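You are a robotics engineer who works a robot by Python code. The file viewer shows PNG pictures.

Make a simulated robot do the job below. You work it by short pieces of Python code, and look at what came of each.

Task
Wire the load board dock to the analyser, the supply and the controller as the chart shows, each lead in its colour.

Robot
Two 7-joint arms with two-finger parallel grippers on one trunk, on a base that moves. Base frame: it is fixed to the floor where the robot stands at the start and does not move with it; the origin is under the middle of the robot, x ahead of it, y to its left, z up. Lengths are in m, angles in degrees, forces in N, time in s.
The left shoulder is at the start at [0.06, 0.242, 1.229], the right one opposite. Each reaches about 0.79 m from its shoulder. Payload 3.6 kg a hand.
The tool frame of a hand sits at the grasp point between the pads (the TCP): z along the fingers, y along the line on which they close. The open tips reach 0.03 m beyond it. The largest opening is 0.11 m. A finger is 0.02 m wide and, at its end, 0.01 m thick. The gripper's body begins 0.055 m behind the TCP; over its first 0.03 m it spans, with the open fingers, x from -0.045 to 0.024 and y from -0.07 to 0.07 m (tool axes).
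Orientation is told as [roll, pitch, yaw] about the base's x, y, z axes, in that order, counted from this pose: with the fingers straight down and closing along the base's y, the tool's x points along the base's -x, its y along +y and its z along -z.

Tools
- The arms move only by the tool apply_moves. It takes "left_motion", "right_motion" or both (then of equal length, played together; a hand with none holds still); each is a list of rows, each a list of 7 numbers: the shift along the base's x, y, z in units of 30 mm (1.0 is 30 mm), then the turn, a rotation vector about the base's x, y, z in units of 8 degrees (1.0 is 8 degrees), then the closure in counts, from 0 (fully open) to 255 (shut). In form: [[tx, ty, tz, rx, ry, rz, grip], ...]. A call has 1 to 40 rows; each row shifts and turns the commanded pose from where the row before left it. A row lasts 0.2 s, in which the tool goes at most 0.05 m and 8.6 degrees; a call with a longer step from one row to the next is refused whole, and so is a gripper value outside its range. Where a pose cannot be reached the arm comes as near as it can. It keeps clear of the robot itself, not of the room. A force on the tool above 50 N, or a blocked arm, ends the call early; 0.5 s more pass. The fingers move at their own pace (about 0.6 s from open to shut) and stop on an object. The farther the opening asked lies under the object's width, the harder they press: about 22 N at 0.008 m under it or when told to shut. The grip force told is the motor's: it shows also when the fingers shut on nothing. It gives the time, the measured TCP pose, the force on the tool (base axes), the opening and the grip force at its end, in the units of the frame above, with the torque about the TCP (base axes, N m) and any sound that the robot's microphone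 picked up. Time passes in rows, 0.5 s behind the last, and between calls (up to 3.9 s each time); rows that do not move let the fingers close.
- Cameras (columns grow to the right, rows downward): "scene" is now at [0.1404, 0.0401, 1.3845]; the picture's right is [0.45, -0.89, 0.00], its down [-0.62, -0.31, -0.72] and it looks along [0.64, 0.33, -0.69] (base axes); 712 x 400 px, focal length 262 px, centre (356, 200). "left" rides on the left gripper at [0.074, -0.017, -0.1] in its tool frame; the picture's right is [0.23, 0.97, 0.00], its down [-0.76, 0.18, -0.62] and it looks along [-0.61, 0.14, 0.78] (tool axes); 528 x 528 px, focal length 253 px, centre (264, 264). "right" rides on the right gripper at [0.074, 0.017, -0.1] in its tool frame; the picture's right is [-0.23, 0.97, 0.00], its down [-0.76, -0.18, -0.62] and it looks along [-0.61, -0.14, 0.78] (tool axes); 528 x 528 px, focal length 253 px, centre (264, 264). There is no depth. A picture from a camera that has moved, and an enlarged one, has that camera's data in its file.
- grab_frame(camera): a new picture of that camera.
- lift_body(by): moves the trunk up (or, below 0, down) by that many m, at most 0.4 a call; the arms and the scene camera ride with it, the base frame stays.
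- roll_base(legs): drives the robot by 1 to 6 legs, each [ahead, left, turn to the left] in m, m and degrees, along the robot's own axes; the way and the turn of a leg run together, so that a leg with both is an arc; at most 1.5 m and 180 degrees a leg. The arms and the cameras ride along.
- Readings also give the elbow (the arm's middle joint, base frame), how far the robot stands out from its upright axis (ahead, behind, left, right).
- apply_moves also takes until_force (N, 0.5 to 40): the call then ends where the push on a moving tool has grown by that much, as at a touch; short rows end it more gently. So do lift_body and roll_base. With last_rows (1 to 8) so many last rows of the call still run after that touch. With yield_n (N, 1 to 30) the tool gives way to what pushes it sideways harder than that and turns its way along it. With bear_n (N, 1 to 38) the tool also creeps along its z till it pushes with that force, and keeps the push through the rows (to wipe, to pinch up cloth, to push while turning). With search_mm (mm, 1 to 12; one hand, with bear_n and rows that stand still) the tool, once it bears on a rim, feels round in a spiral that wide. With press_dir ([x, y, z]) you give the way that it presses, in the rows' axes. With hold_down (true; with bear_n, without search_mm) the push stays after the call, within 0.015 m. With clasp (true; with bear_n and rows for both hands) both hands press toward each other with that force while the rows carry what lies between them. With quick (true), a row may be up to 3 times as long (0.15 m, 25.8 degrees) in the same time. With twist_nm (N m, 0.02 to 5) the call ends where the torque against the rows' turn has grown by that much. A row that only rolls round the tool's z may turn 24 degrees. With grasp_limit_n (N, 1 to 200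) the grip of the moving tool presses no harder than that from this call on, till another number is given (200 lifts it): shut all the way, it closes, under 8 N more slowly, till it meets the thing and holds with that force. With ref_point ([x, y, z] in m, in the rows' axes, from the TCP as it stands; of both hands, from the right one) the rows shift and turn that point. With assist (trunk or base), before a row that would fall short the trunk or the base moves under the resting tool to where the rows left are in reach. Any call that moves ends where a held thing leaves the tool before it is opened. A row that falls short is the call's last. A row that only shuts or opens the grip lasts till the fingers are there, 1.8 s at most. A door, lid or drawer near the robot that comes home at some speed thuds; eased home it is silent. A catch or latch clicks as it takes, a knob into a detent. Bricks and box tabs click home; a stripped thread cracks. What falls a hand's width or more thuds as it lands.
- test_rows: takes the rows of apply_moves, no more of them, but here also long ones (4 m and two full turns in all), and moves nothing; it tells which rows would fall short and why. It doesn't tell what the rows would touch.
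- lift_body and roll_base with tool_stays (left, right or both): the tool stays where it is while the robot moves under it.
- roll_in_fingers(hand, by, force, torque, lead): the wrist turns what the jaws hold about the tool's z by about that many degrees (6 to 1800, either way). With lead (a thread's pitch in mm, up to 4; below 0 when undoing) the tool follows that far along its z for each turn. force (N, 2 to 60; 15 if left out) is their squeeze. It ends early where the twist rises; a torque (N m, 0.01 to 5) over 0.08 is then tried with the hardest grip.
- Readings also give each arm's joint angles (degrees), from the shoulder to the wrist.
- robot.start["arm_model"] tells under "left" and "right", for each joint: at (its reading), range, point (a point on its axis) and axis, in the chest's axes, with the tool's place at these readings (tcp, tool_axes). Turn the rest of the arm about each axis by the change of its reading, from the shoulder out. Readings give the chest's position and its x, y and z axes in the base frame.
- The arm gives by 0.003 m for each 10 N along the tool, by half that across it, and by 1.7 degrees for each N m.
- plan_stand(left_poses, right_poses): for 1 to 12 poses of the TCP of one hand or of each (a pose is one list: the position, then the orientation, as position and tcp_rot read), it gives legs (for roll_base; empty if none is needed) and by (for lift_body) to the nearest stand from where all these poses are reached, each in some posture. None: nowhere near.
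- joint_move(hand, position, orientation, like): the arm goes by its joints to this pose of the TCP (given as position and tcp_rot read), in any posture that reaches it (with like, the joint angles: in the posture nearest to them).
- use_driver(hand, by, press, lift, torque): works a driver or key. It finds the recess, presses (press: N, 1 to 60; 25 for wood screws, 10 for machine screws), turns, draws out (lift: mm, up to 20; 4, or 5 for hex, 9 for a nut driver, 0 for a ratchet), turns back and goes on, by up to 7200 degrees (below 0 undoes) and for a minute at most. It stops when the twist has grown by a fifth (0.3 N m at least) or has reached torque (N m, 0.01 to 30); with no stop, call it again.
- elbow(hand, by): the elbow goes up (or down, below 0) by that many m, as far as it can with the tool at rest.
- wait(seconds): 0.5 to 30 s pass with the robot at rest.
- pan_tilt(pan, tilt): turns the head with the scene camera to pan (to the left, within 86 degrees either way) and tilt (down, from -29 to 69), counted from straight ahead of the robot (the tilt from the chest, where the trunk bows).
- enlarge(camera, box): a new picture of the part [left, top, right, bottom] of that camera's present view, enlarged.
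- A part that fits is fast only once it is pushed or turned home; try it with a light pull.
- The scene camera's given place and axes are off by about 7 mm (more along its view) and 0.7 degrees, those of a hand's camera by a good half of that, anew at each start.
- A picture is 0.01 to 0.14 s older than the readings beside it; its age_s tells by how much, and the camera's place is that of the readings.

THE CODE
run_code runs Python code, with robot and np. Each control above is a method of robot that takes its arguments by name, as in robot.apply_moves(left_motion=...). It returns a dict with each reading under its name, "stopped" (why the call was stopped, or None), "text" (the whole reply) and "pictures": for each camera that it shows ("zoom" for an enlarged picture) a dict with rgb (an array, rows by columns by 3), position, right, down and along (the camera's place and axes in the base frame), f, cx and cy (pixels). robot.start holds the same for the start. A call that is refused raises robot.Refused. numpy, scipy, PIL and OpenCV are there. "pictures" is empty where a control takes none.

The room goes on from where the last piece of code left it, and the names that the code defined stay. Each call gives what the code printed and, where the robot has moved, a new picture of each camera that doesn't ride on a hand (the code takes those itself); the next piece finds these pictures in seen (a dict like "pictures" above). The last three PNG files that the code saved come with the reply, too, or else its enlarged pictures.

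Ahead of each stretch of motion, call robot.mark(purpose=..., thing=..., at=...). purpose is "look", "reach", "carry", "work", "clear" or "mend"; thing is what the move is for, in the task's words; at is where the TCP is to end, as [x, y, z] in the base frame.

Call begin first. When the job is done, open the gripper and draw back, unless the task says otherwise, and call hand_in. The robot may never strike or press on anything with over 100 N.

Request:
begin()

```text
The code runs in /workdir/runs/start0.
clock: 0.0
left_position: [0.2851, 0.3815, 1.2154]
left_tcp_rot: [0.0, 0.0, 0.0]
left_force: [0.5, 0.2, 0.0]
left_wrist_torque: [-0.04, 0.02, -0.03]
left_finger_gap: 0.1098
left_grip_force: 0.1
left_joint angles: [26.9, 136.2, -8.4, 127.8, 162.5, -92.7, 48.0]
left_elbow: [0.0098, 0.4605, 1.4477]
right_position: [0.342, 0.0652, 1.2579]
right_tcp_rot: [0.0, 0.1, 0.0]
right_force: [-1.1, -0.5, 0.2]
right_wrist_torque: [-0.01, -0.01, -0.03]
right_finger_gap: 0.1097
right_grip_force: 0.0
right_joint angles: [132.9, 1.7, -88.6, 88.7, -90.9, 113.7, -129.1]
right_elbow: [0.3078, -0.2235, 1.4165]
trunk travel left (down, up): [-0.345, 0.418]
robot x, y, heading: [0.0003, 0.0002, -0.0]
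stands out: [0.402, 0.27, 0.537, 0.299]
chest position: [0.0415, 0.0006, 1.2312]
chest axes: [[0.9938, 0.0, -0.1108], [0.0, 1.0, -0.0002], [0.1108, 0.0002, 0.9938]]
head pan, tilt: [26.9, 43.8]
at 0 s; pictures: scene
```

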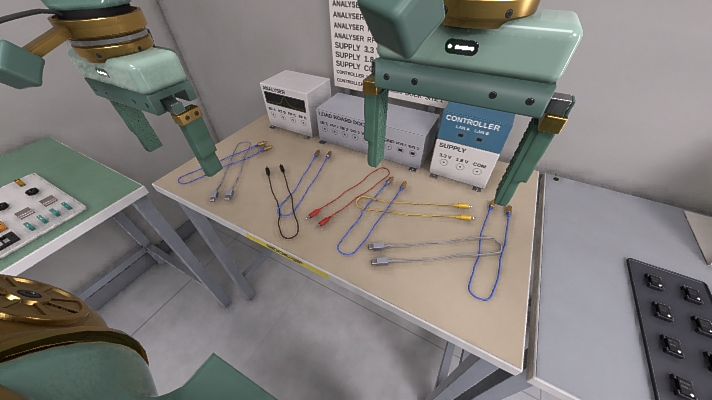

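```python
import json
from PIL import Image
print(robot.start.keys())
for k,v in robot.start.items():
    if k not in ('pictures',): print(k, v)
def save(p,name,scale=1):
    im=Image.fromarray(np.asarray(p['rgb']).astype(np.uint8))
    if scale!=1: im=im.resize((int(im.width*scale),int(im.height*scale)),Image.LANCZOS)
    im.save(name)
L=robot.grab_frame(camera='left'); R=robot.grab_frame(camera='right')
print(L['text'])
save(L['pictures']['left'],'l.png',1.5); save(R['pictures']['right'],'r.png',1.5)
for k,v in robot.start['pictures']['scene'].items():
    if k!='rgb': print(k,v)
```

```text
dict_keys(['stopped', 'text', 'clock', 'left_position', 'left_tcp_rot', 'left_force', 'left_wrist_torque', 'left_finger_gap', 'left_grip_force', 'left_joint angles', 'left_elbow', 'right_position', 'right_tcp_rot', 'right_force', 'right_wrist_torque', 'right_finger_gap', 'right_grip_force', 'right_joint angles', 'right_elbow', 'trunk travel left (down, up)', 'robot x, y, heading', 'stands out', 'chest position', 'chest axes', 'head pan, tilt', 'pictures', 'arm_model'])
stopped None
text clock: 0.0
left_position: [0.2851, 0.3815, 1.2154]
left_tcp_rot: [0.0, 0.0, 0.0]
left_force: [0.5, 0.2, 0.0]
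left_wrist_torque: [-0.04, 0.02, -0.03]
left_finger_gap: 0.1098
left_grip_force: 0.1
left_joint angles: [26.9, 136.2, -8.4, 127.8, 162.5, -92.7, 48.0]
left_elbow: [0.0098, 0.4605, 1.4477]
right_position: [0.342, 0.0652, 1.2579]
right_tcp_rot: [0.0, 0.1, 0.0]
right_force: [-1.1, -0.5, 0.2]
right_wrist_torque: [-0.01, -0.01, -0.03]
right_finger_gap: 0.1097
right_grip_force: 0.0
right_joint angles: [132.9, 1.7, -88.6, 88.7, -90.9, 113.7, -129.1]
right_elbow: [0.3078, -0.2235, 1.4165]
trunk travel left (down, up): [-0.345, 0.418]
robot x, y, heading: [0.0003, 0.0002, -0.0]
stands out: [0.402, 0.27, 0.537, 0.299]
chest position: [0.0415, 0.0006, 1.2312]
chest axes: [[0.9938, 0.0, -0.1108], [0.0, 1.0, -0.0002], [0.1108, 0.0002, 0.9938]]
head pan, tilt: [26.9, 43.8]
clock 0.0
left_position [0.2851, 0.3815, 1.2154]
left_tcp_rot [0.0, 0.0, 0.0]
left_force [0.5, 0.2, 0.0]
left_wrist_torque [-0.04, 0.02, -0.03]
left_finger_gap 0.1098
left_grip_force 0.1
left_joint angles [26.9, 136.2, -8.4, 127.8, 162.5, -92.7, 48.0]
left_elbow [0.0098, 0.4605, 1.4477]
right_position [0.342, 0.0652, 1.2579]
right_tcp_rot [0.0, 0.1, 0.0]
right_force [-1.1, -0.5, 0.2]
right_wrist_torque [-0.01, -0.01, -0.03]
right_finger_gap 0.1097
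right_grip_force 0.0
right_joint angles [132.9, 1.7, -88.6, 88.7, -90.9, 113.7, -129.1]
right_elbow [0.3078, -0.2235, 1.4165]
trunk travel left (down, up) [-0.345, 0.418]
robot x, y, heading [0.0003, 0.0002, -0.0]
stands out [0.402, 0.27, 0.537, 0.299]
chest position [0.0415, 0.0006, 1.2312]
chest axes [[0.9938, 0.0, -0.1108], [0.0, 1.0, -0.0002], [0.1108, 0.0002, 0.9938]]
head pan, tilt [26.9, 43.8]
arm_model {'left': {'at': [26.88, 136.23, -8.42, 127.79, 162.52, -92.67, 48.03], 'range': [[-66.0, 170.0], [-23.0, 147.0], [-147.0, 147.0], [2.0, 144.0], [-164.0, 164.0], [-164.0, 164.0], [-172.0, 172.0]], 'point': [[0.0195, 0.1734, 0.0003], [0.0195, 0.2415, 0.0003], [-0.0111, 0.3062, 0.0606], [-0.0554, 0.4604, 0.2116], [0.0397, 0.4468, 0.2225], [0.2226, 0.3802, 0.2005], [0.2287, 0.3802, 0.1459]], 'axis': [[0.0, -1.0, -0.0002], [0.8918, -0.0001, 0.4525], [0.3267, -0.6917, -0.6441], [0.1791, 0.7144, -0.6764], [-0.9336, 0.3403, 0.1123], [-0.6956, -0.5789, 0.4255], [-0.111, -0.0002, 0.9938]], 'slides': [False, False, False, False, False, False, False], 'tcp': [0.2437, 0.3802, 0.0117], 'tool_axes': [[-0.9938, 0.0003, -0.111], [0.0003, 1.0, 0.0002], [0.111, 0.0002, -0.9938]]}, 'right': {'at': [132.87, 1.7, -88.57, 88.65, -90.89, 113.71, -129.06], 'range': [[-66.0, 170.0], [-23.0, 147.0], [-147.0, 147.0], [2.0, 144.0], [-164.0, 164.0], [-164.0, 164.0], [-172.0, 172.0]], 'point': [[0.0195, -0.1739, 0.0002], [0.0195, -0.242, 0.0002], [0.0881, -0.2447, 0.0639], [0.2482, -0.2221, 0.2136], [0.2715, -0.1316, 0.2384], [0.2758, 0.0639, 0.2491], [0.2819, 0.0639, 0.1944]], 'axis': [[0.0, -1.0, -0.0002], [0.6806, 0.0002, -0.7326], [0.7323, -0.0297, 0.6803], [-0.6809, -0.025, 0.7319], [0.022, 0.9983, 0.0546], [-0.6136, 0.5458, -0.5706], [0.1097, 0.0006, -0.994]], 'slides': [False, False, False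, False, False, False, False], 'tcp': [0.2967, 0.064, 0.0602], 'tool_axes': [[-0.994, -0.0002, -0.1097], [-0.0003, 1.0, 0.0005], [0.1097, 0.0006, -0.994]]}}
taken
position [0.1404 0.0401 1.3845]
right [ 0.4526 -0.8917  0.    ]
down [-0.6173 -0.3133 -0.7217]
along [ 0.6436  0.3266 -0.6922]
f 261.6
cx 356.0
cy 200.0
age_s 0.035
at 0 s; pictures: l.png, r.png
```

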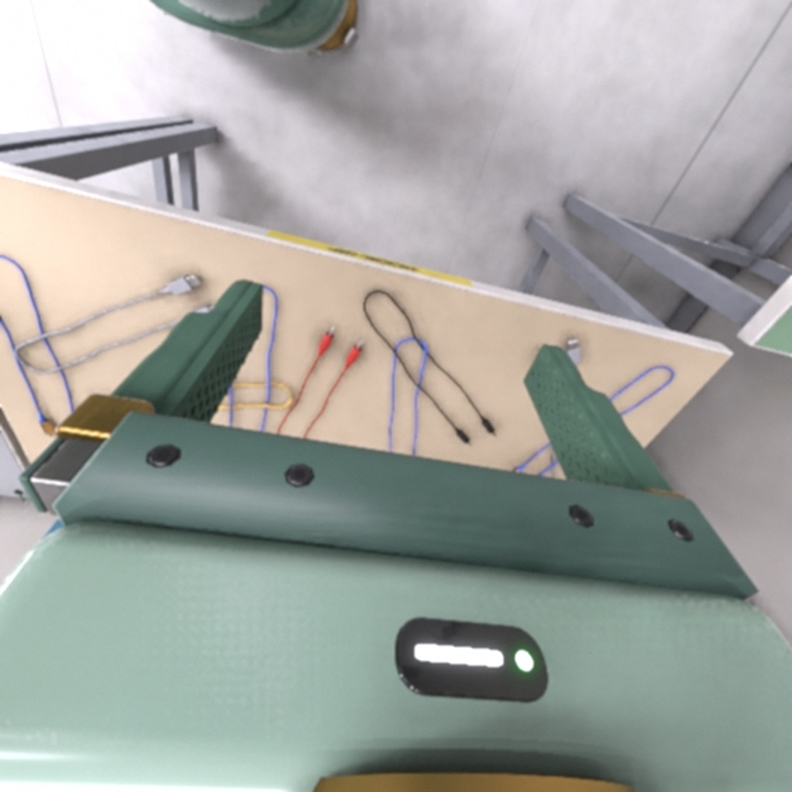

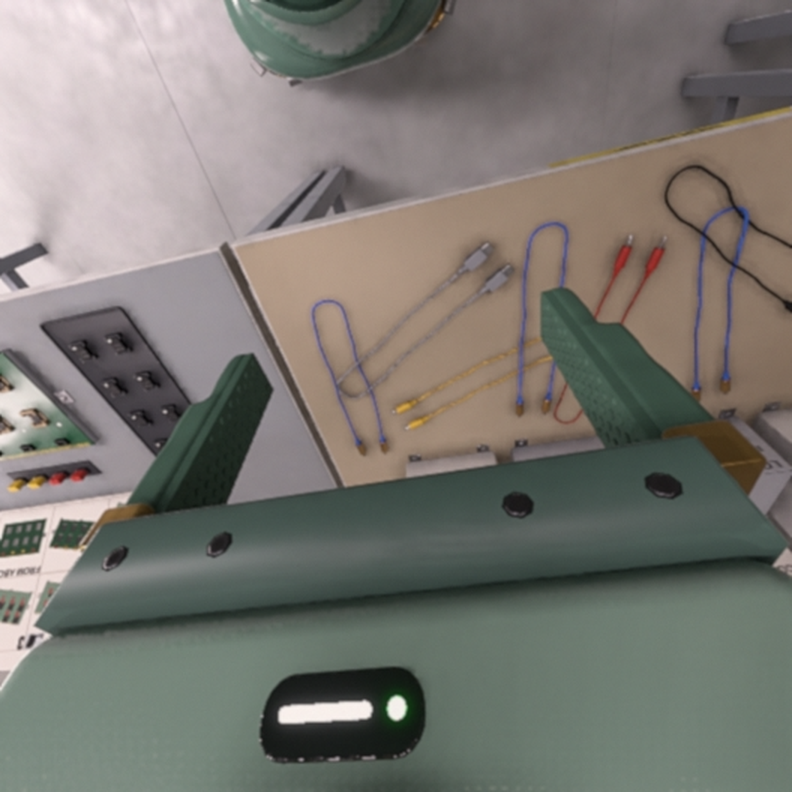

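```python
def zoom(cam,box,name=None):
    r=robot.enlarge(camera=cam,box=box)
    p=r['pictures']['zoom']
    if name: save(p,name)
    return p
p=zoom('scene',[310,0,450,110],'z1.png'); print(p['rgb'].shape,{k:v for k,v in p.items() if k!='rgb'})
p=zoom('scene',[250,60,400,170],'z2.png')
p=zoom('scene',[380,90,530,200],'z3.png')
```

```text
(400, 712, 3) {'position': array([0.1404, 0.0401, 1.3845]), 'right': array([ 0.4526, -0.8917,  0.    ]), 'down': array([-0.6173, -0.3133, -0.7217]), 'along': array([ 0.6436,  0.3266, -0.6922]), 'f': 951.4, 'cx': 268.7, 'cy': 727.3, 'age_s': 0.035}
at 0 s; pictures: z1.png, z2.png, z3.png
```

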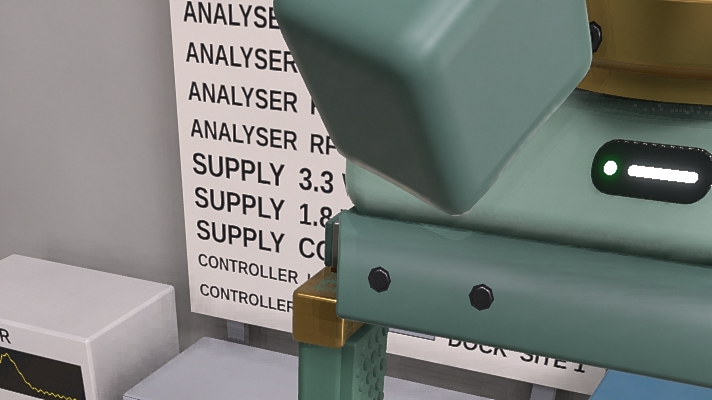

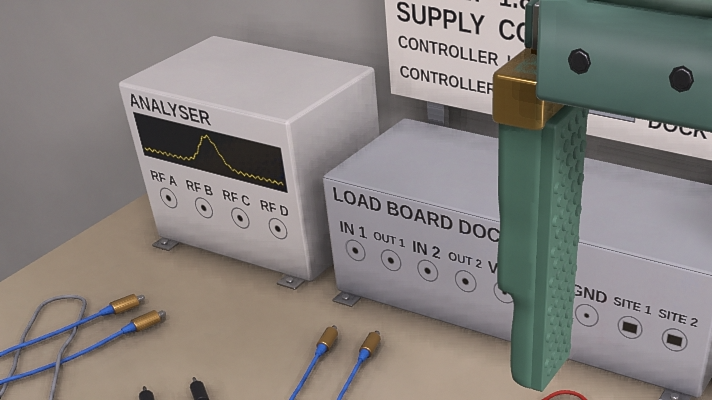

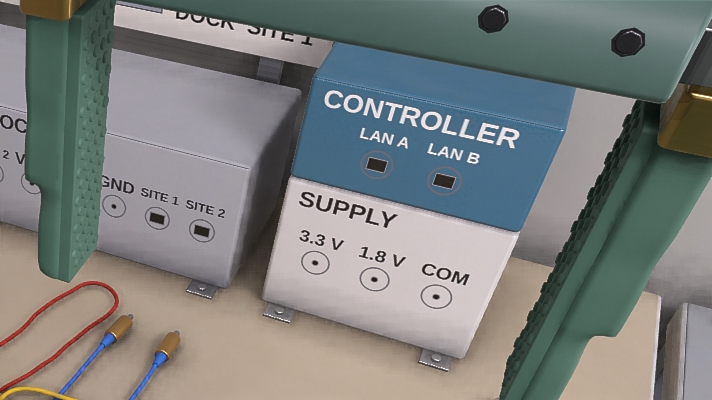

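```python
np.set_printoptions(precision=4,suppress=True,linewidth=150)
def ray(p,u,v):
    d=np.array(p['along'])+np.array(p['right'])*(u-p['cx'])/p['f']+np.array(p['down'])*(v-p['cy'])/p['f']
    return np.array(p['position'],float),d/np.linalg.norm(d)
def tri(obs):
    A=np.zeros((3,3));b=np.zeros(3);rs=[]
    for p,u,v in obs:
        o,d=ray(p,u,v);M=np.eye(3)-np.outer(d,d);A+=M;b+=M@o;rs.append((o,M))
    x=np.linalg.solve(A,b)
    return x,[float(np.linalg.norm(M@(x-o))) for o,M in rs]
def onz(p,u,v,z):
    o,d=ray(p,u,v);return o+d*(z-o[2])/d[2]
def proj(p,x):
    d=np.array(x)-np.array(p['position']);z=d@np.array(p['along'])
    return np.array([p['cx']+p['f']*(d@np.array(p['right']))/z,p['cy']+p['f']*(d@np.array(p['down']))/z])
S0=robot.start['pictures']['scene'];L0=L['pictures']['left'];R0=R['pictures']['right']
print(tri([(S0,314,213),(L0,326/1.5,342/1.5),(R0,623/1.5,258/1.5)]))
print(tri([(S0,314,213),(L0,354/1.5,354/1.5),(R0,655/1.5,260/1.5)]))
print(tri([(S0,326,220),(L0,326/1.5,342/1.5),(R0,623/1.5,258/1.5)]))
print(tri([(S0,152,183),(L0,732/1.5,351/1.5)]))
print(tri([(S0,524,369),(R0,231/1.5,243/1.5)]))
z=0.85
for nm,uv in dict(fl=(152,183),fr=(524,369),br=(541,171),bl=(266,114)).items(): print(nm,onz(S0,*uv,z))
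```

```text
(array([0.4834, 0.3279, 0.8985]), [0.016806101377874545, 0.01112155584858808, 0.013159700651319724])
(array([0.5119, 0.3674, 0.8649]), [0.013050606738999536, 0.008628912591934998, 0.005097462148092974])
(array([0.5014, 0.3257, 0.8659]), [0.01589566430163613, 0.009337078730165765, 0.007019876771098237])
(array([0.3845, 0.8571, 0.8813]), [0.014456555986756716, 0.014456555986756683])
(array([ 0.3566, -0.1376,  0.911 ]), [0.005505412338134419, 0.005505412338134448])
fl [0.4144 0.9035 0.85  ]
fr [ 0.3875 -0.1668  0.85  ]
br [ 1.0415 -0.195   0.85  ]
bl [0.952  0.9052 0.85  ]
at 0 s; pictures: none, as the robot has not moved
```

```python
p=zoom('scene',[230,220,350,290],'z1.png')
p=zoom('scene',[165,125,345,245],'z2.png')
p=zoom('scene',[320,160,540,310],'z3.png')
```

```text
at 0 s; pictures: z1.png, z2.png, z3.png
```

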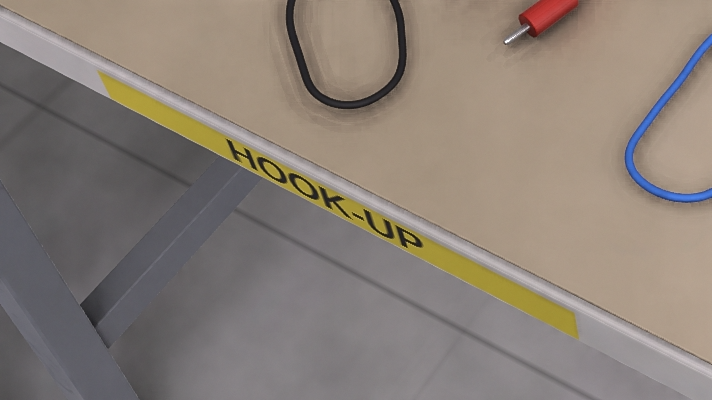

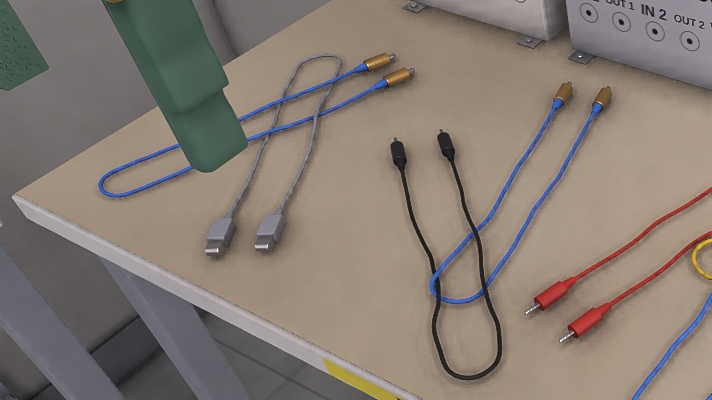

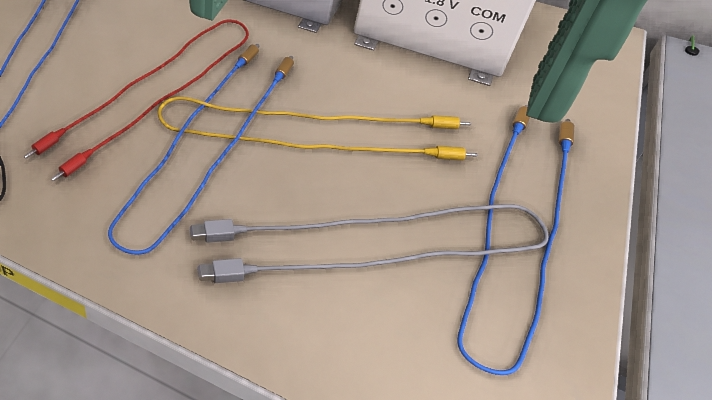

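```python
for z in (0.86,0.88):
  print(z)
  for nm,uv in dict(an_l=(271,125),an_r=(312,138),dock_l=(321,140),dock_r=(420,171),sup_l=(429,174),sup_r=(484,190),fl=(152,183),fr=(524,369)).items(): print(nm,onz(S0,*uv,z))
for pitch in (-25,-45):
    r=robot.plan_stand(left_poses=[[0.78,0.70,0.92,0,pitch,0],[0.78,0.42,0.92,0,pitch,0],[0.45,0.7,0.88,0,pitch,0]],right_poses=[[0.78,0.05,0.92,0,pitch,0],[0.78,0.4,0.92,0,pitch,0],[0.78,0.05,1.0,0,pitch,0],[0.48,0.15,0.88,0,pitch,0]])
    print(r['text'])
```

```text
0.86
an_l [0.8683 0.8033 0.86  ]
an_r [0.8588 0.5945 0.86  ]
dock_l [0.862  0.5557 0.86  ]
dock_r [0.8453 0.1628 0.86  ]
sup_l [0.8431 0.1322 0.86  ]
sup_r [ 0.8417 -0.037   0.86  ]
fl [0.4092 0.8873 0.86  ]
fr [ 0.3828 -0.1629  0.86  ]
0.88
an_l [0.8406 0.7742 0.88  ]
an_r [0.8314 0.5733 0.88  ]
dock_l [0.8345 0.5361 0.88  ]
dock_r [0.8184 0.1581 0.88  ]
sup_l [0.8163 0.1287 0.88  ]
sup_r [ 0.815  -0.0341  0.88  ]
fl [0.399 0.855 0.88 ]
fr [ 0.3736 -0.1552  0.88  ]
legs: [[0.225, 0.375, 0.0]]
by: 0.1
legs: [[0.225, 0.375, 0.0], [0.0, 0.0, -15.0]]
by: 0.0
at 0 s; pictures: scene
```

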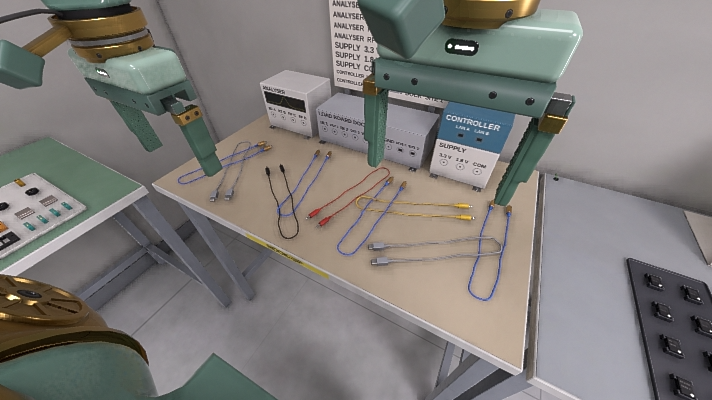

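```python
print(tri([(L0,350/1.5,36/1.5),(R0,449/1.5,7/1.5)]))
p=zoom('left',[60,0,300,120],'z1.png')
p=zoom('right',[110,0,350,120],'z2.png')
for z in (0.3,0.5,0.7,0.8): print(z,onz(R0,330/1.5,78/1.5,z),onz(L0,280/1.5,50/1.5,z))
print(tri([(L0,210/1.5,133/1.5),(R0,345/1.5,170/1.5)]))
for uv in ((216,133),(533,220),(570,200)): print(onz(L0,uv[0]/1.5,uv[1]/1.5,0))
```

```text
(array([0.1387, 0.2358, 0.1276]), [0.0039743888585537105, 0.00397438885855362])
0.3 [ 0.2085 -0.0487  0.3   ] [0.1978 0.1215 0.3   ]
0.5 [ 0.2198 -0.0241  0.5   ] [0.2006 0.1689 0.5   ]
0.7 [0.2312 0.0006 0.7   ] [0.2034 0.2163 0.7   ]
0.8 [0.2369 0.0129 0.8   ] [0.2048 0.2401 0.8   ]
(array([ 0.4006, -0.0982,  0.103 ]), [0.0014683944630879827, 0.0014683944630879838])
[ 0.4143 -0.1203  0.    ]
[0.4206 0.8661 0.    ]
[0.3398 0.953  0.    ]
at 0 s; pictures: z1.png, z2.png
```

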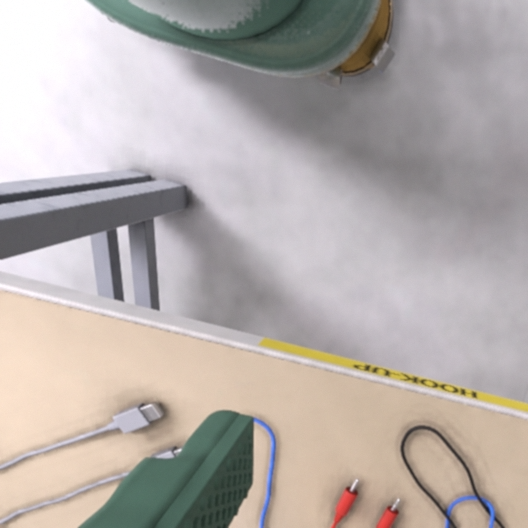

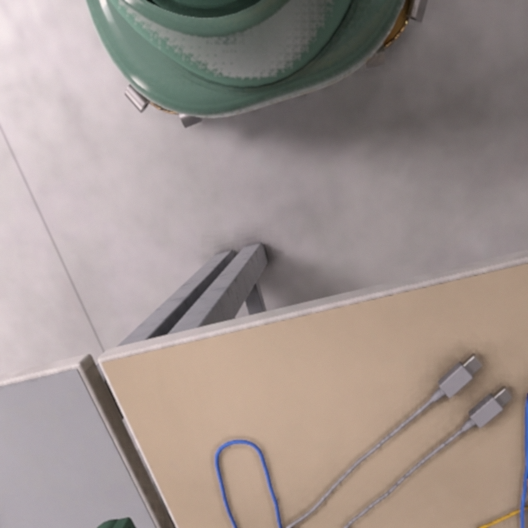

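```python
import time, cv2, pickle
SZ={'scene':(712,400),'left':(528,528),'right':(528,528)}
def hires(cam,box,s=4):
    W,H=SZ[cam]; tw,th=W/s,H/s
    x0,y0,x1,y1=box
    nx=int(np.ceil((x1-x0)/tw-1e-6)); ny=int(np.ceil((y1-y0)/th-1e-6))
    x0=min(x0,W-nx*tw); y0=min(y0,H-ny*th); x0=max(x0,0); y0=max(y0,0)
    out=np.zeros((ny*H,nx*W,3),np.uint8); ref=None
    for j in range(ny):
        for i in range(nx):
            b=[x0+i*tw,y0+j*th,min(W,x0+(i+1)*tw),min(H,y0+(j+1)*th)]
            p=robot.enlarge(camera=cam,box=[float(t) for t in b])['pictures']['zoom']
            if ref is None: ref=dict(p); out[:H,:W]=p['rgb']; continue
            k=ref['f']/p['f']
            M=np.array([[k,0,ref['cx']-k*p['cx']-i*W],[0,k,ref['cy']-k*p['cy']-j*H]])
            out[j*H:(j+1)*H,i*W:(i+1)*W]=cv2.warpAffine(np.asarray(p['rgb']),M,(W,H),flags=cv2.INTER_LINEAR,borderMode=cv2.BORDER_REPLICATE)
    ref['rgb']=out
    return ref
t=time.time()
H0=hires('scene',[178,100,534,300],4)
print(time.time()-t,H0['rgb'].shape,H0['f'],H0['cx'],H0['cy'])
save(H0,'h0.png')
```

```text
3.9111433029174805 (800, 1424, 3) 1046.5 712.0 400.0
at 0 s; pictures: h0.png
```

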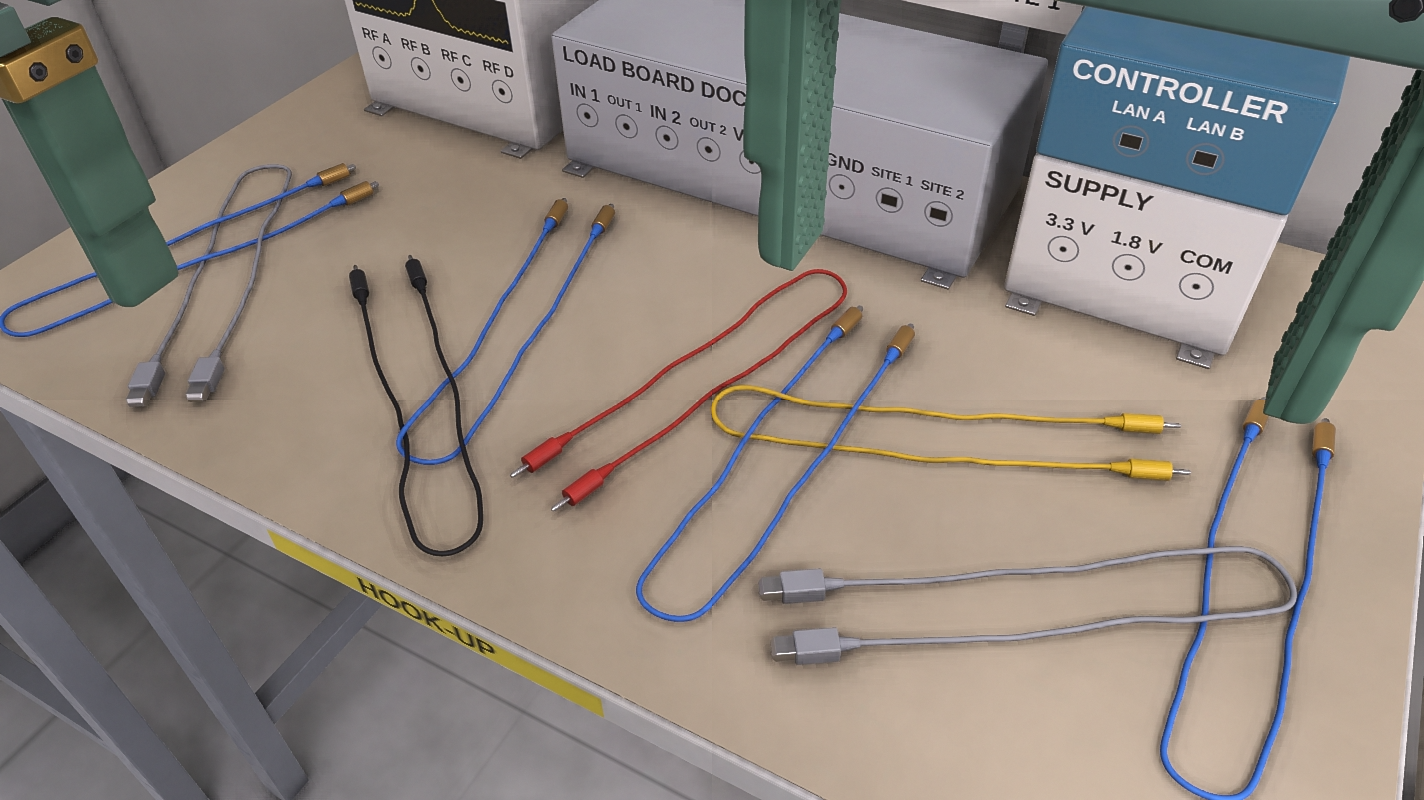

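```python
H0b=hires('scene',[237,66.7,474.6,200],6)
H0c=hires('scene',[415,100,533,233],6)
a=zoom('scene',[340,170,420,230],'z1.png')
a=zoom('scene',[255,170,335,240],'z2.png')
a=zoom('scene',[440,190,530,270],'z3.png')
```

```text
at 0 s; pictures: z1.png, z2.png, z3.png
```

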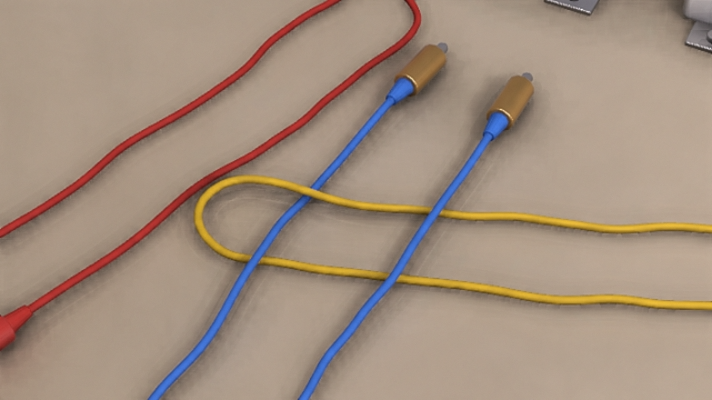

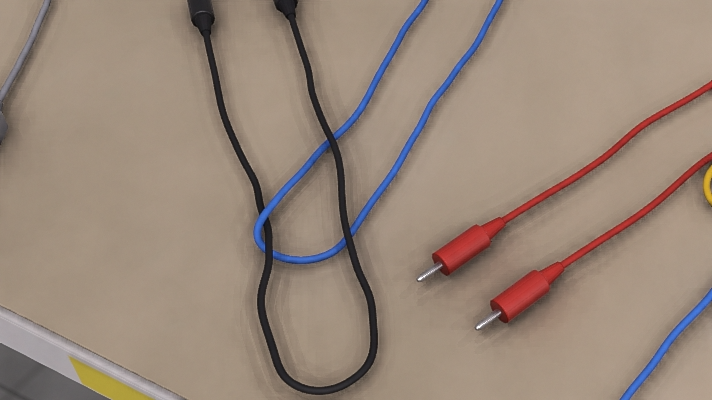

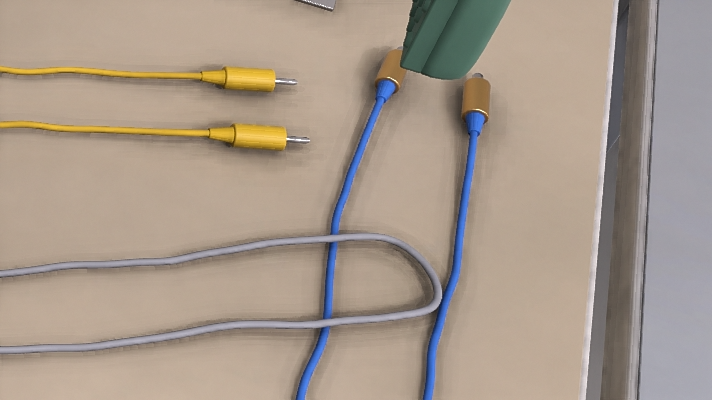

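```python
from scipy.spatial.transform import Rotation as Rot, Slerp
RB=np.diag([-1.,1,-1])
def Rm(rpy): return Rot.from_euler('xyz',rpy,degrees=True).as_matrix()@RB
def rpy(Rt): return Rot.from_matrix(Rt@RB).as_euler('xyz',degrees=True)
ST=dict(robot.start); GR={'left':0,'right':0}
def upd(r):
    for k,v in r.items():
        if k not in('pictures',): ST[k]=v
    return r
def pose(h): return np.array(ST[h+'_position'],float),Rm(ST[h+'_tcp_rot'])
def cnt(gap): return float(np.clip(255*(1-gap/0.11),0,255))
def show(r,hands=('left','right')):
    print('stopped:',r.get('stopped'),'clock',r.get('clock'))
    for h in hands:
        print(h,r[h+'_position'],r[h+'_tcp_rot'],'F',r[h+'_force'],'T',r[h+'_wrist_torque'],'gap',r[h+'_finger_gap'],'gf',r[h+'_grip_force'],'q',r[h+'_joint angles'],'elb',r[h+'_elbow'])
    known=('clock','left_','right_','trunk travel','robot x','stands out','chest ','head pan')
    for l in r['text'].split('\n'):
        if not l.startswith(known): print('  >',l)
robot.mark(purpose='reach',thing='the leads on the bench',at=[0.49,0.435,1.258])
r=upd(robot.roll_base(legs=[[0.15,0.37,0]])); print(r['text'])
r=upd(robot.pan_tilt(pan=0,tilt=36))
```

```text
clock: 3.0
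left_position: [0.4345, 0.7486, 1.2159]
left_tcp_rot: [0.1, -0.1, 0.2]
left_force: [1.1, 0.3, -0.1]
left_wrist_torque: [0.02, -0.01, -0.01]
left_finger_gap: 0.1098
left_grip_force: 0.1
left_joint angles: [26.8, 136.2, -8.3, 127.7, 162.6, -92.7, 48.0]
left_elbow: [0.1598, 0.827, 1.4477]
right_position: [0.4938, 0.4314, 1.2572]
right_tcp_rot: [0.0, 0.1, 0.2]
right_force: [0.3, 0.2, -0.4]
right_wrist_torque: [0.03, 0.01, -0.02]
right_finger_gap: 0.1097
right_grip_force: 0.1
right_joint angles: [132.9, 1.7, -88.6, 88.6, -90.9, 113.7, -129.1]
right_elbow: [0.4617, 0.1459, 1.4119]
trunk travel left (down, up): [-0.345, 0.418]
robot x, y, heading: [0.1512, 0.3678, 0.1]
stands out: [0.402, 0.313, 0.536, 0.299]
chest position: [0.1902, 0.366, 1.2301]
chest axes: [[0.9939, 0.003, -0.1107], [-0.003, 1.0, 0.0002], [0.1107, 0.0001, 0.9939]]
head pan, tilt: [26.9, 43.8]
at 4 s; pictures: scene
```

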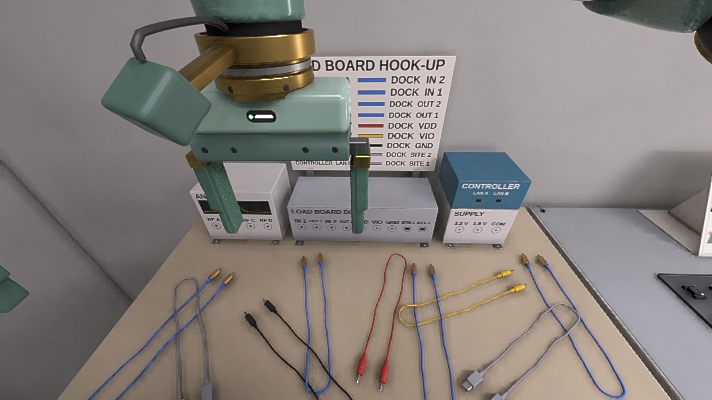

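```python
H1=hires('scene',[178,133.3,534,266.7],6)
save(H1,'h1.png')
H1b=hires('scene',[178,240,623,400],4); save(H1b,'h1b.png')
a=zoom('scene',[280,50,480,175],'z1.png')
print(H1['rgb'].shape,H1b['rgb'].shape,H1['position'])
```

```text
(1200, 2136, 3) (800, 2136, 3) [0.3066 0.3675 1.397 ]
at 4 s; pictures: z1.png
```

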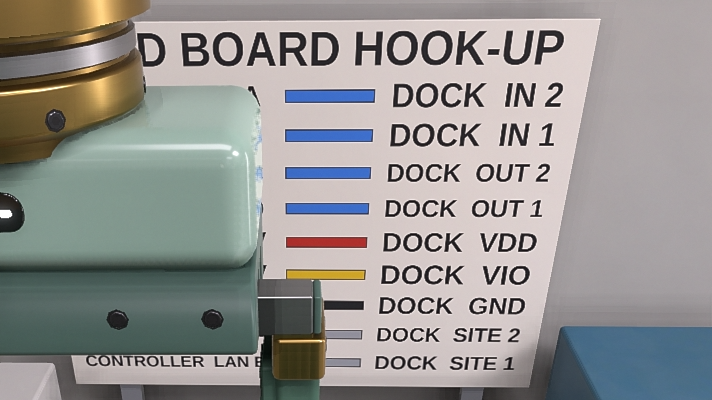

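View /workdir/runs/start0/h1.png

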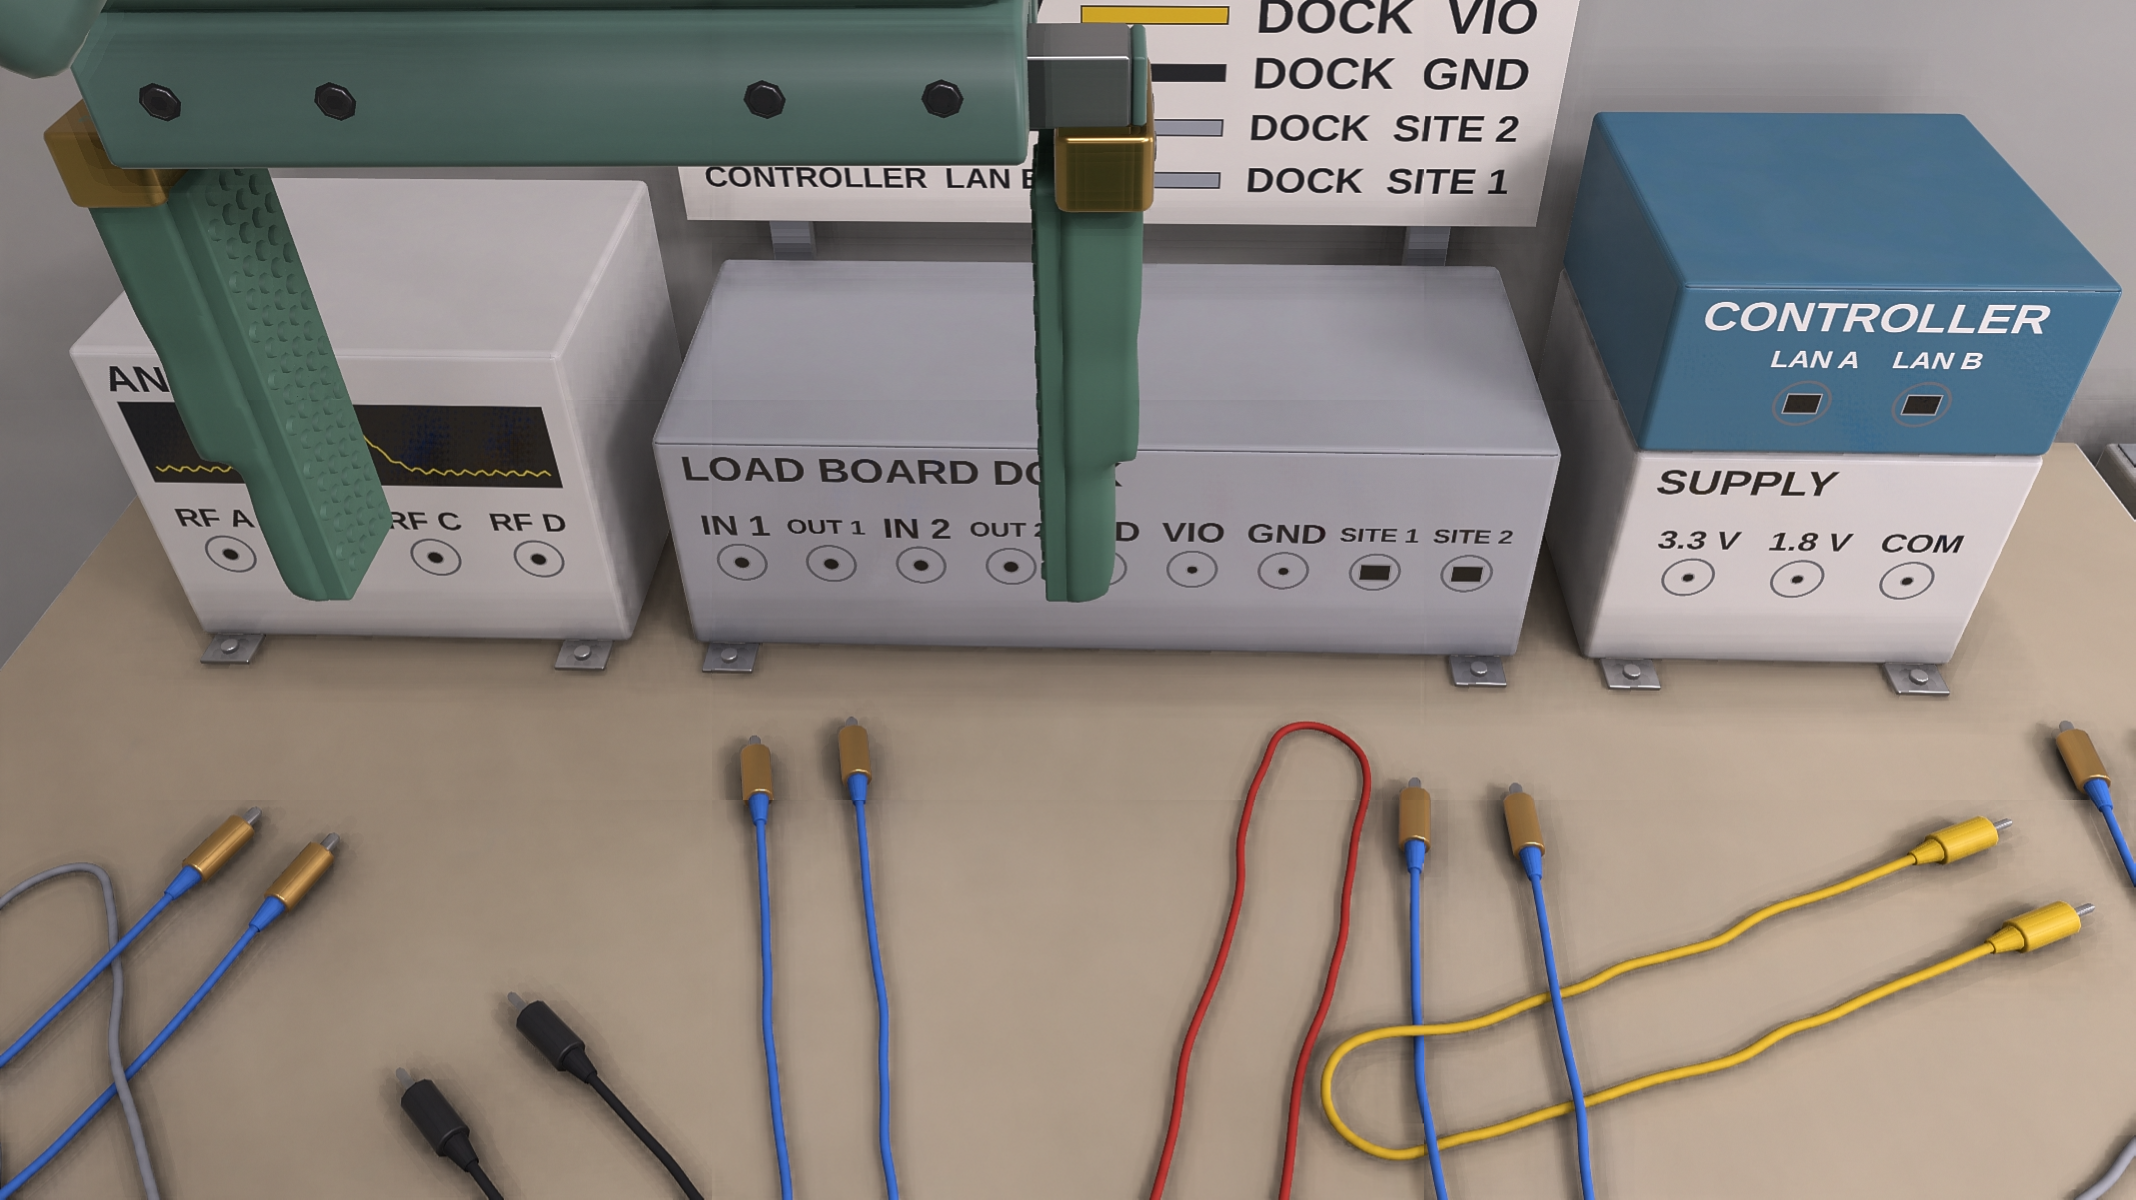

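View /workdir/runs/start0/h1b.png

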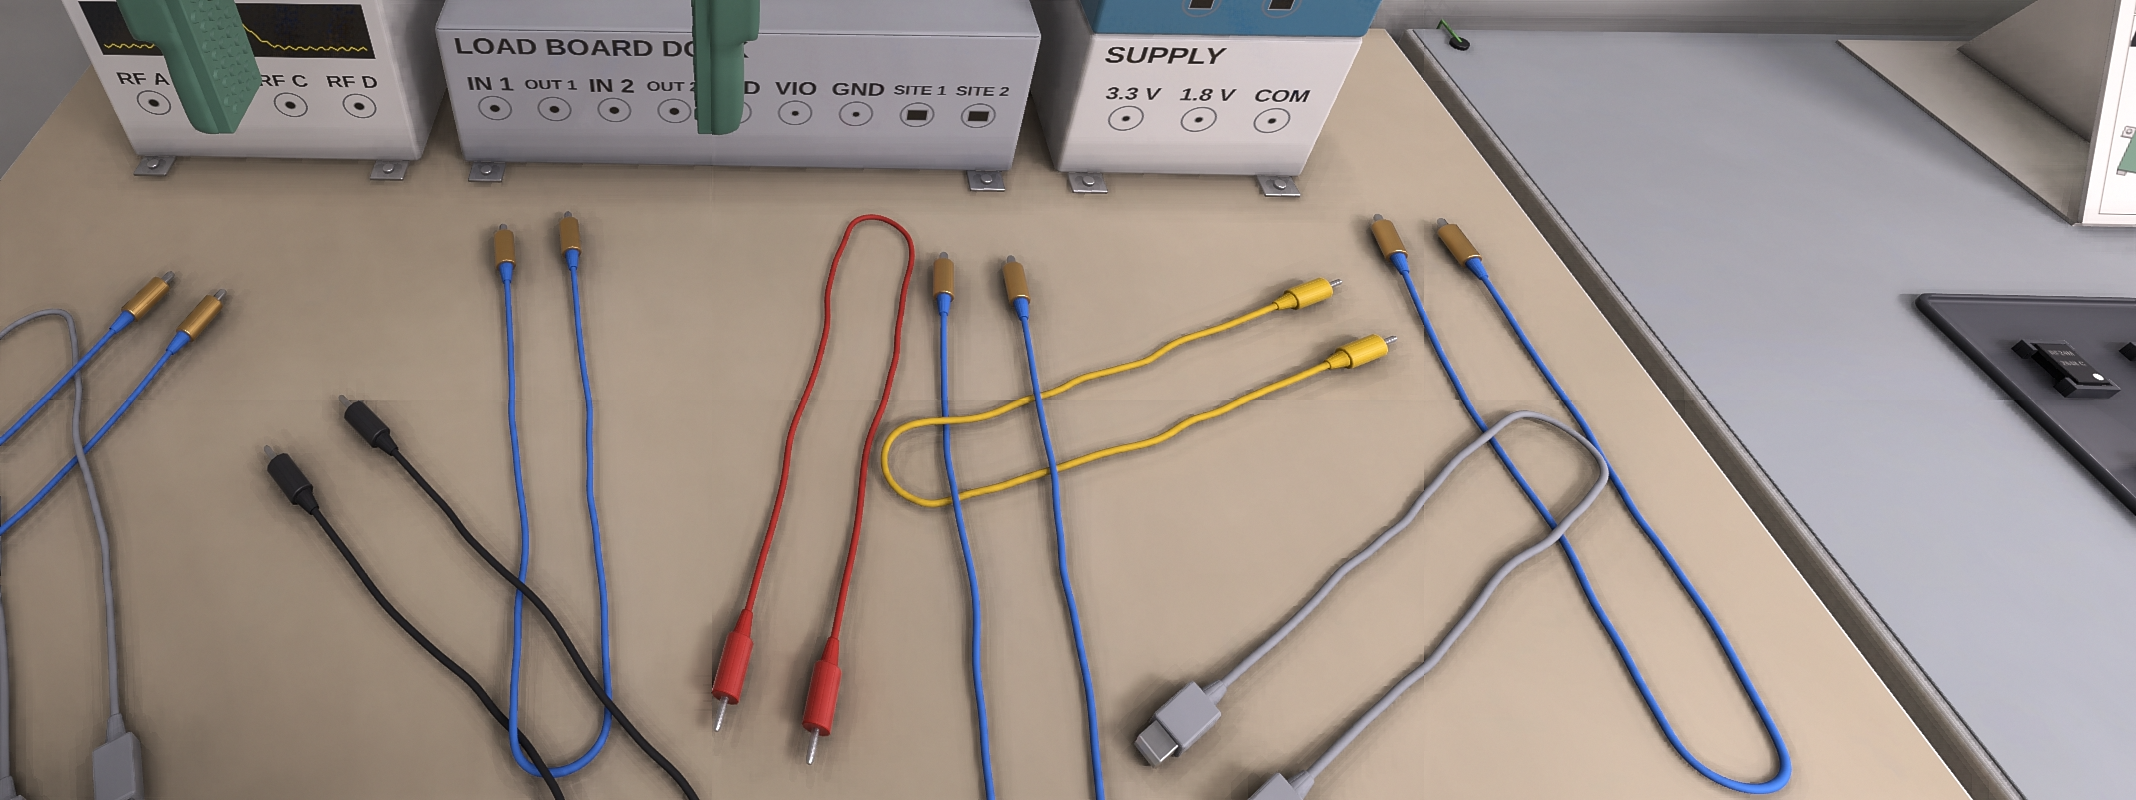

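```python
def dark(p,u,v,r=12):
    g=np.asarray(p['rgb']).astype(float).max(2)
    for it in range(3):
        x0,y0=int(round(u))-r,int(round(v))-r
        w=g[max(y0,0):y0+2*r+1,max(x0,0):x0+2*r+1]; x0=max(x0,0); y0=max(y0,0)
        lo=np.percentile(w,1); hi=np.percentile(w,85); th=(lo+hi)/2
        m=(w<th).astype(np.uint8)
        n,lab,stt,cen=cv2.connectedComponentsWithStats(m)
        c=np.array([u-x0,v-y0]); k=1+np.argmin([np.linalg.norm(cen[i]-c)+(100 if stt[i,4]<4 else 0) for i in range(1,n)])
        mk=cv2.dilate((lab==k).astype(np.uint8),np.ones((3,3)))>0
        ww=np.clip((hi-w)/(hi-lo),0,1)*mk
        yy,xx=np.mgrid[:w.shape[0],:w.shape[1]]
        u,v=x0+(ww*xx).sum()/ww.sum(),y0+(ww*yy).sum()/ww.sum()
    return u+0.5,v+0.5
s0=dict(A=(382,57),B=(420,68),C=(460,79),D=(502,91),IN1=(588,115),OUT1=(627,126),IN2=(667,137),OUT2=(708,149),GND=(842,187),S1=(889,200),S2=(938,214),V33=(1063,249),V18=(1128,267),COM=(1196,286),LA=(1131,142),LB=(1205,159))
s1=dict(A=(230,553),C=(435,557),D=(538,559),IN1=(742,562),OUT1=(831,563),IN2=(921,565),OUT2=(1011,567),VIO=(1192,569),GND=(1283,571),S1=(1375,572),S2=(1467,574),V33=(1688,577),V18=(1797,579),COM=(1907,581),LA=(1801,403),LB=(1921,405))
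o0={k:dark(H0,*v,r=8 if k[0] not in 'SL' else 15) for k,v in s0.items()}
o1={k:dark(H1,*v,r=12 if k[0] not in 'SL' else 24) for k,v in s1.items()}
for k in s0:
    if k in s1: print(k,*tri([(H0,*o0[k]),(H1,*o1[k])]))
for nm,a,b in [('bolt1',(378,106),(229,646)),('bolt2',(516,149),(582,651)),('bolt3',(578,167),(729,655)),('bolt4',(938,277),(1479,667)),('bolt5',(1024,302),(1632,671)),('bolt6',(1196,354),(1919,676)),('docktopL',(556,36),(654,442)),('docktopR',(993,145),(1559,454)),('ctlTL',(1064,45),(1686,286)),('ctlTR',(1339,103),(2120,290)),('yel tip',(1181,426),(2011,822)),('yel tip2',(1190,473),(2094,907)),('b1',(355,167),(258,810)),('b1b',(378,186),(337,835))]:
    print(nm,*tri([(H0,*a),(H1,*b)]))
```

```text
A [0.8291 0.7397 0.9345] [0.0027148177988765274, 0.0027148177988763783]
C [0.8298 0.6495 0.9324] [0.0027200344757631976, 0.0027200344757630397]
D [0.8299 0.604  0.9316] [0.002695733602641784, 0.002695733602642127]
IN1 [0.8295 0.5137 0.9304] [0.0026111266902893986, 0.0026111266902891558]
OUT1 [0.8291 0.474  0.93  ] [0.0025593084353981517, 0.0025593084353983065]
IN2 [0.8287 0.4341 0.9297] [0.002503894477337752, 0.002503894477337535]
OUT2 [0.8282 0.3942 0.9294] [0.0024428034586982048, 0.0024428034586981965]
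GND [0.8257 0.2736 0.9292] [0.0021687405637737835, 0.002168740563774026]
S1 [0.8249 0.2334 0.9292] [0.0020826342745233197, 0.0020826342745232707]
S2 [0.8238 0.193  0.9294] [0.001953938124720725, 0.0019539381247205443]
V33 [0.821  0.0966 0.9299] [0.0016725862124977009, 0.0016725862124977967]
V18 [0.8195 0.0494 0.9302] [0.0015338291372980748, 0.001533829137298247]
COM [0.818  0.0022 0.9306] [0.0013825995098266503, 0.0013825995098263862]
LA [0.8199 0.0733 1.0254] [0.0015617146270277271, 0.00156171462702749]
LB [0.8184 0.026  1.0259] [0.0013564963543648088, 0.0013564963543650917]
bolt1 [0.8217 0.7522 0.8856] [0.003071857252130579, 0.0030718572521308044]
bolt2 [0.8245 0.5928 0.8796] [0.002344156649017602, 0.0023441566490178317]
bolt3 [0.8228 0.5245 0.8797] [0.002852812256157274, 0.0028528122561570376]
bolt4 [0.8147 0.1822 0.8799] [0.0011755168088240105, 0.0011755168088240188]
bolt5 [0.8127 0.1132 0.8805] [0.0016680316377836821, 0.0016680316377838149]
bolt6 [ 0.8082 -0.0142  0.8819] [0.0011910747019940736, 0.001191074701993888]
docktopL [0.8394 0.5453 0.9911] [0.0033630958612999654, 0.0033630958613001115]
docktopR [0.8268 0.1636 0.9948] [0.0023256609134346073, 0.0023256609134344776]
ctlTL [0.824  0.131  1.0785] [0.001663129896672062, 0.001663129896672257]
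ctlTR [ 0.8205 -0.0337  1.079 ] [0.0012989840166978436, 0.0012989840166980566]
yel tip [ 0.7268 -0.0165  0.8818] [0.0013455333170254394, 0.001345533317025526]
yel tip2 [ 0.6858 -0.0289  0.8815] [0.0010280167887910655, 0.0010280167887909727]
b1 [0.729  0.7009 0.883 ] [0.0021009029867956265, 0.002100902986795634]
b1b [0.7181 0.6656 0.8799] [0.0013266497930345049, 0.001326649793034385]
at 4 s; pictures: none, as the robot has not moved
```

```python
th=28
def tcp_for(gp,yaw=0,th=th,ext=0.024):
    R=Rm([0,-th,yaw]); p=np.array(gp)-R[:,2]*ext
    return [*map(float,p),0,-th,yaw]
Rr=[tcp_for([0.815,0.604,0.93]),tcp_for([0.815,0.0,0.93]),tcp_for([0.815,0.026,1.025]),tcp_for([0.76,-0.09,0.882]),tcp_for([0.47,0.33,0.882],180),tcp_for([0.46,0.62,0.882],180)]
Ll=[tcp_for([0.815,0.74,0.93]),tcp_for([0.815,0.434,0.93])]
print(robot.plan_stand(left_poses=Ll,right_poses=Rr)['text'])
print(robot.plan_stand(left_poses=Ll,right_poses=Rr[:4])['text'])
print(robot.plan_stand(left_poses=Ll,right_poses=Rr[1:])['text'])
for x in (0.9,0.95,1.0,1.05):
    print(x,robot.plan_stand(right_poses=[tcp_for([x,0.13,1.2])])['text'])
```

```text
legs: [[0.15, 0.075, 0.0]]
by: 0.0
legs: [[0.15, 0.15, 0.0]]
by: 0.0
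legs: [[0.15, 0.075, 0.0]]
by: 0.0
0.9 legs: [[0.15, 0.0, 0.0]]
by: 0.0
0.95 legs: [[0.075, 0.0, 0.0], [0.0, 0.0, 30.0]]
by: 0.0
1.0 legs: [[0.075, -0.075, 0.0], [0.0, 0.0, 60.0]]
by: 0.0
1.05 legs: [[0.075, -0.075, 0.0], [0.0, 0.0, 60.0]]
by: 0.1
at 4 s; pictures: scene
```

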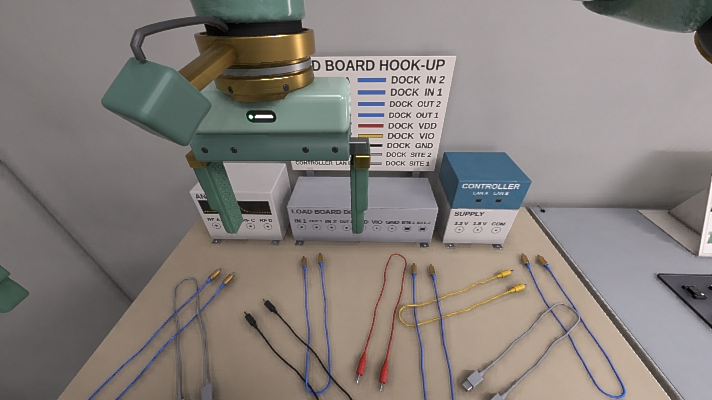

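```python
robot.mark(purpose='look',thing='gap between the trunk and the bench',at=ST['right_position'])
r=upd(robot.pan_tilt(pan=0,tilt=69))
H2=hires('scene',[0,0,712,400],2); save(H2,'h2.png')
H2z=hires('scene',[118.7,0,593.3,200],4)
print({k:v for k,v in H2.items() if k!='rgb'})
```

```text
{'position': array([0.2714, 0.3672, 1.3521]), 'right': array([ 0.0026, -1.    ,  0.0002]), 'down': array([-0.9316, -0.0025, -0.3634]), 'along': array([ 0.3634,  0.0008, -0.9316]), 'f': 523.2, 'cx': 712.0, 'cy': 400.0, 'age_s': 0.03}
at 6 s; pictures: scene, h2.png
```

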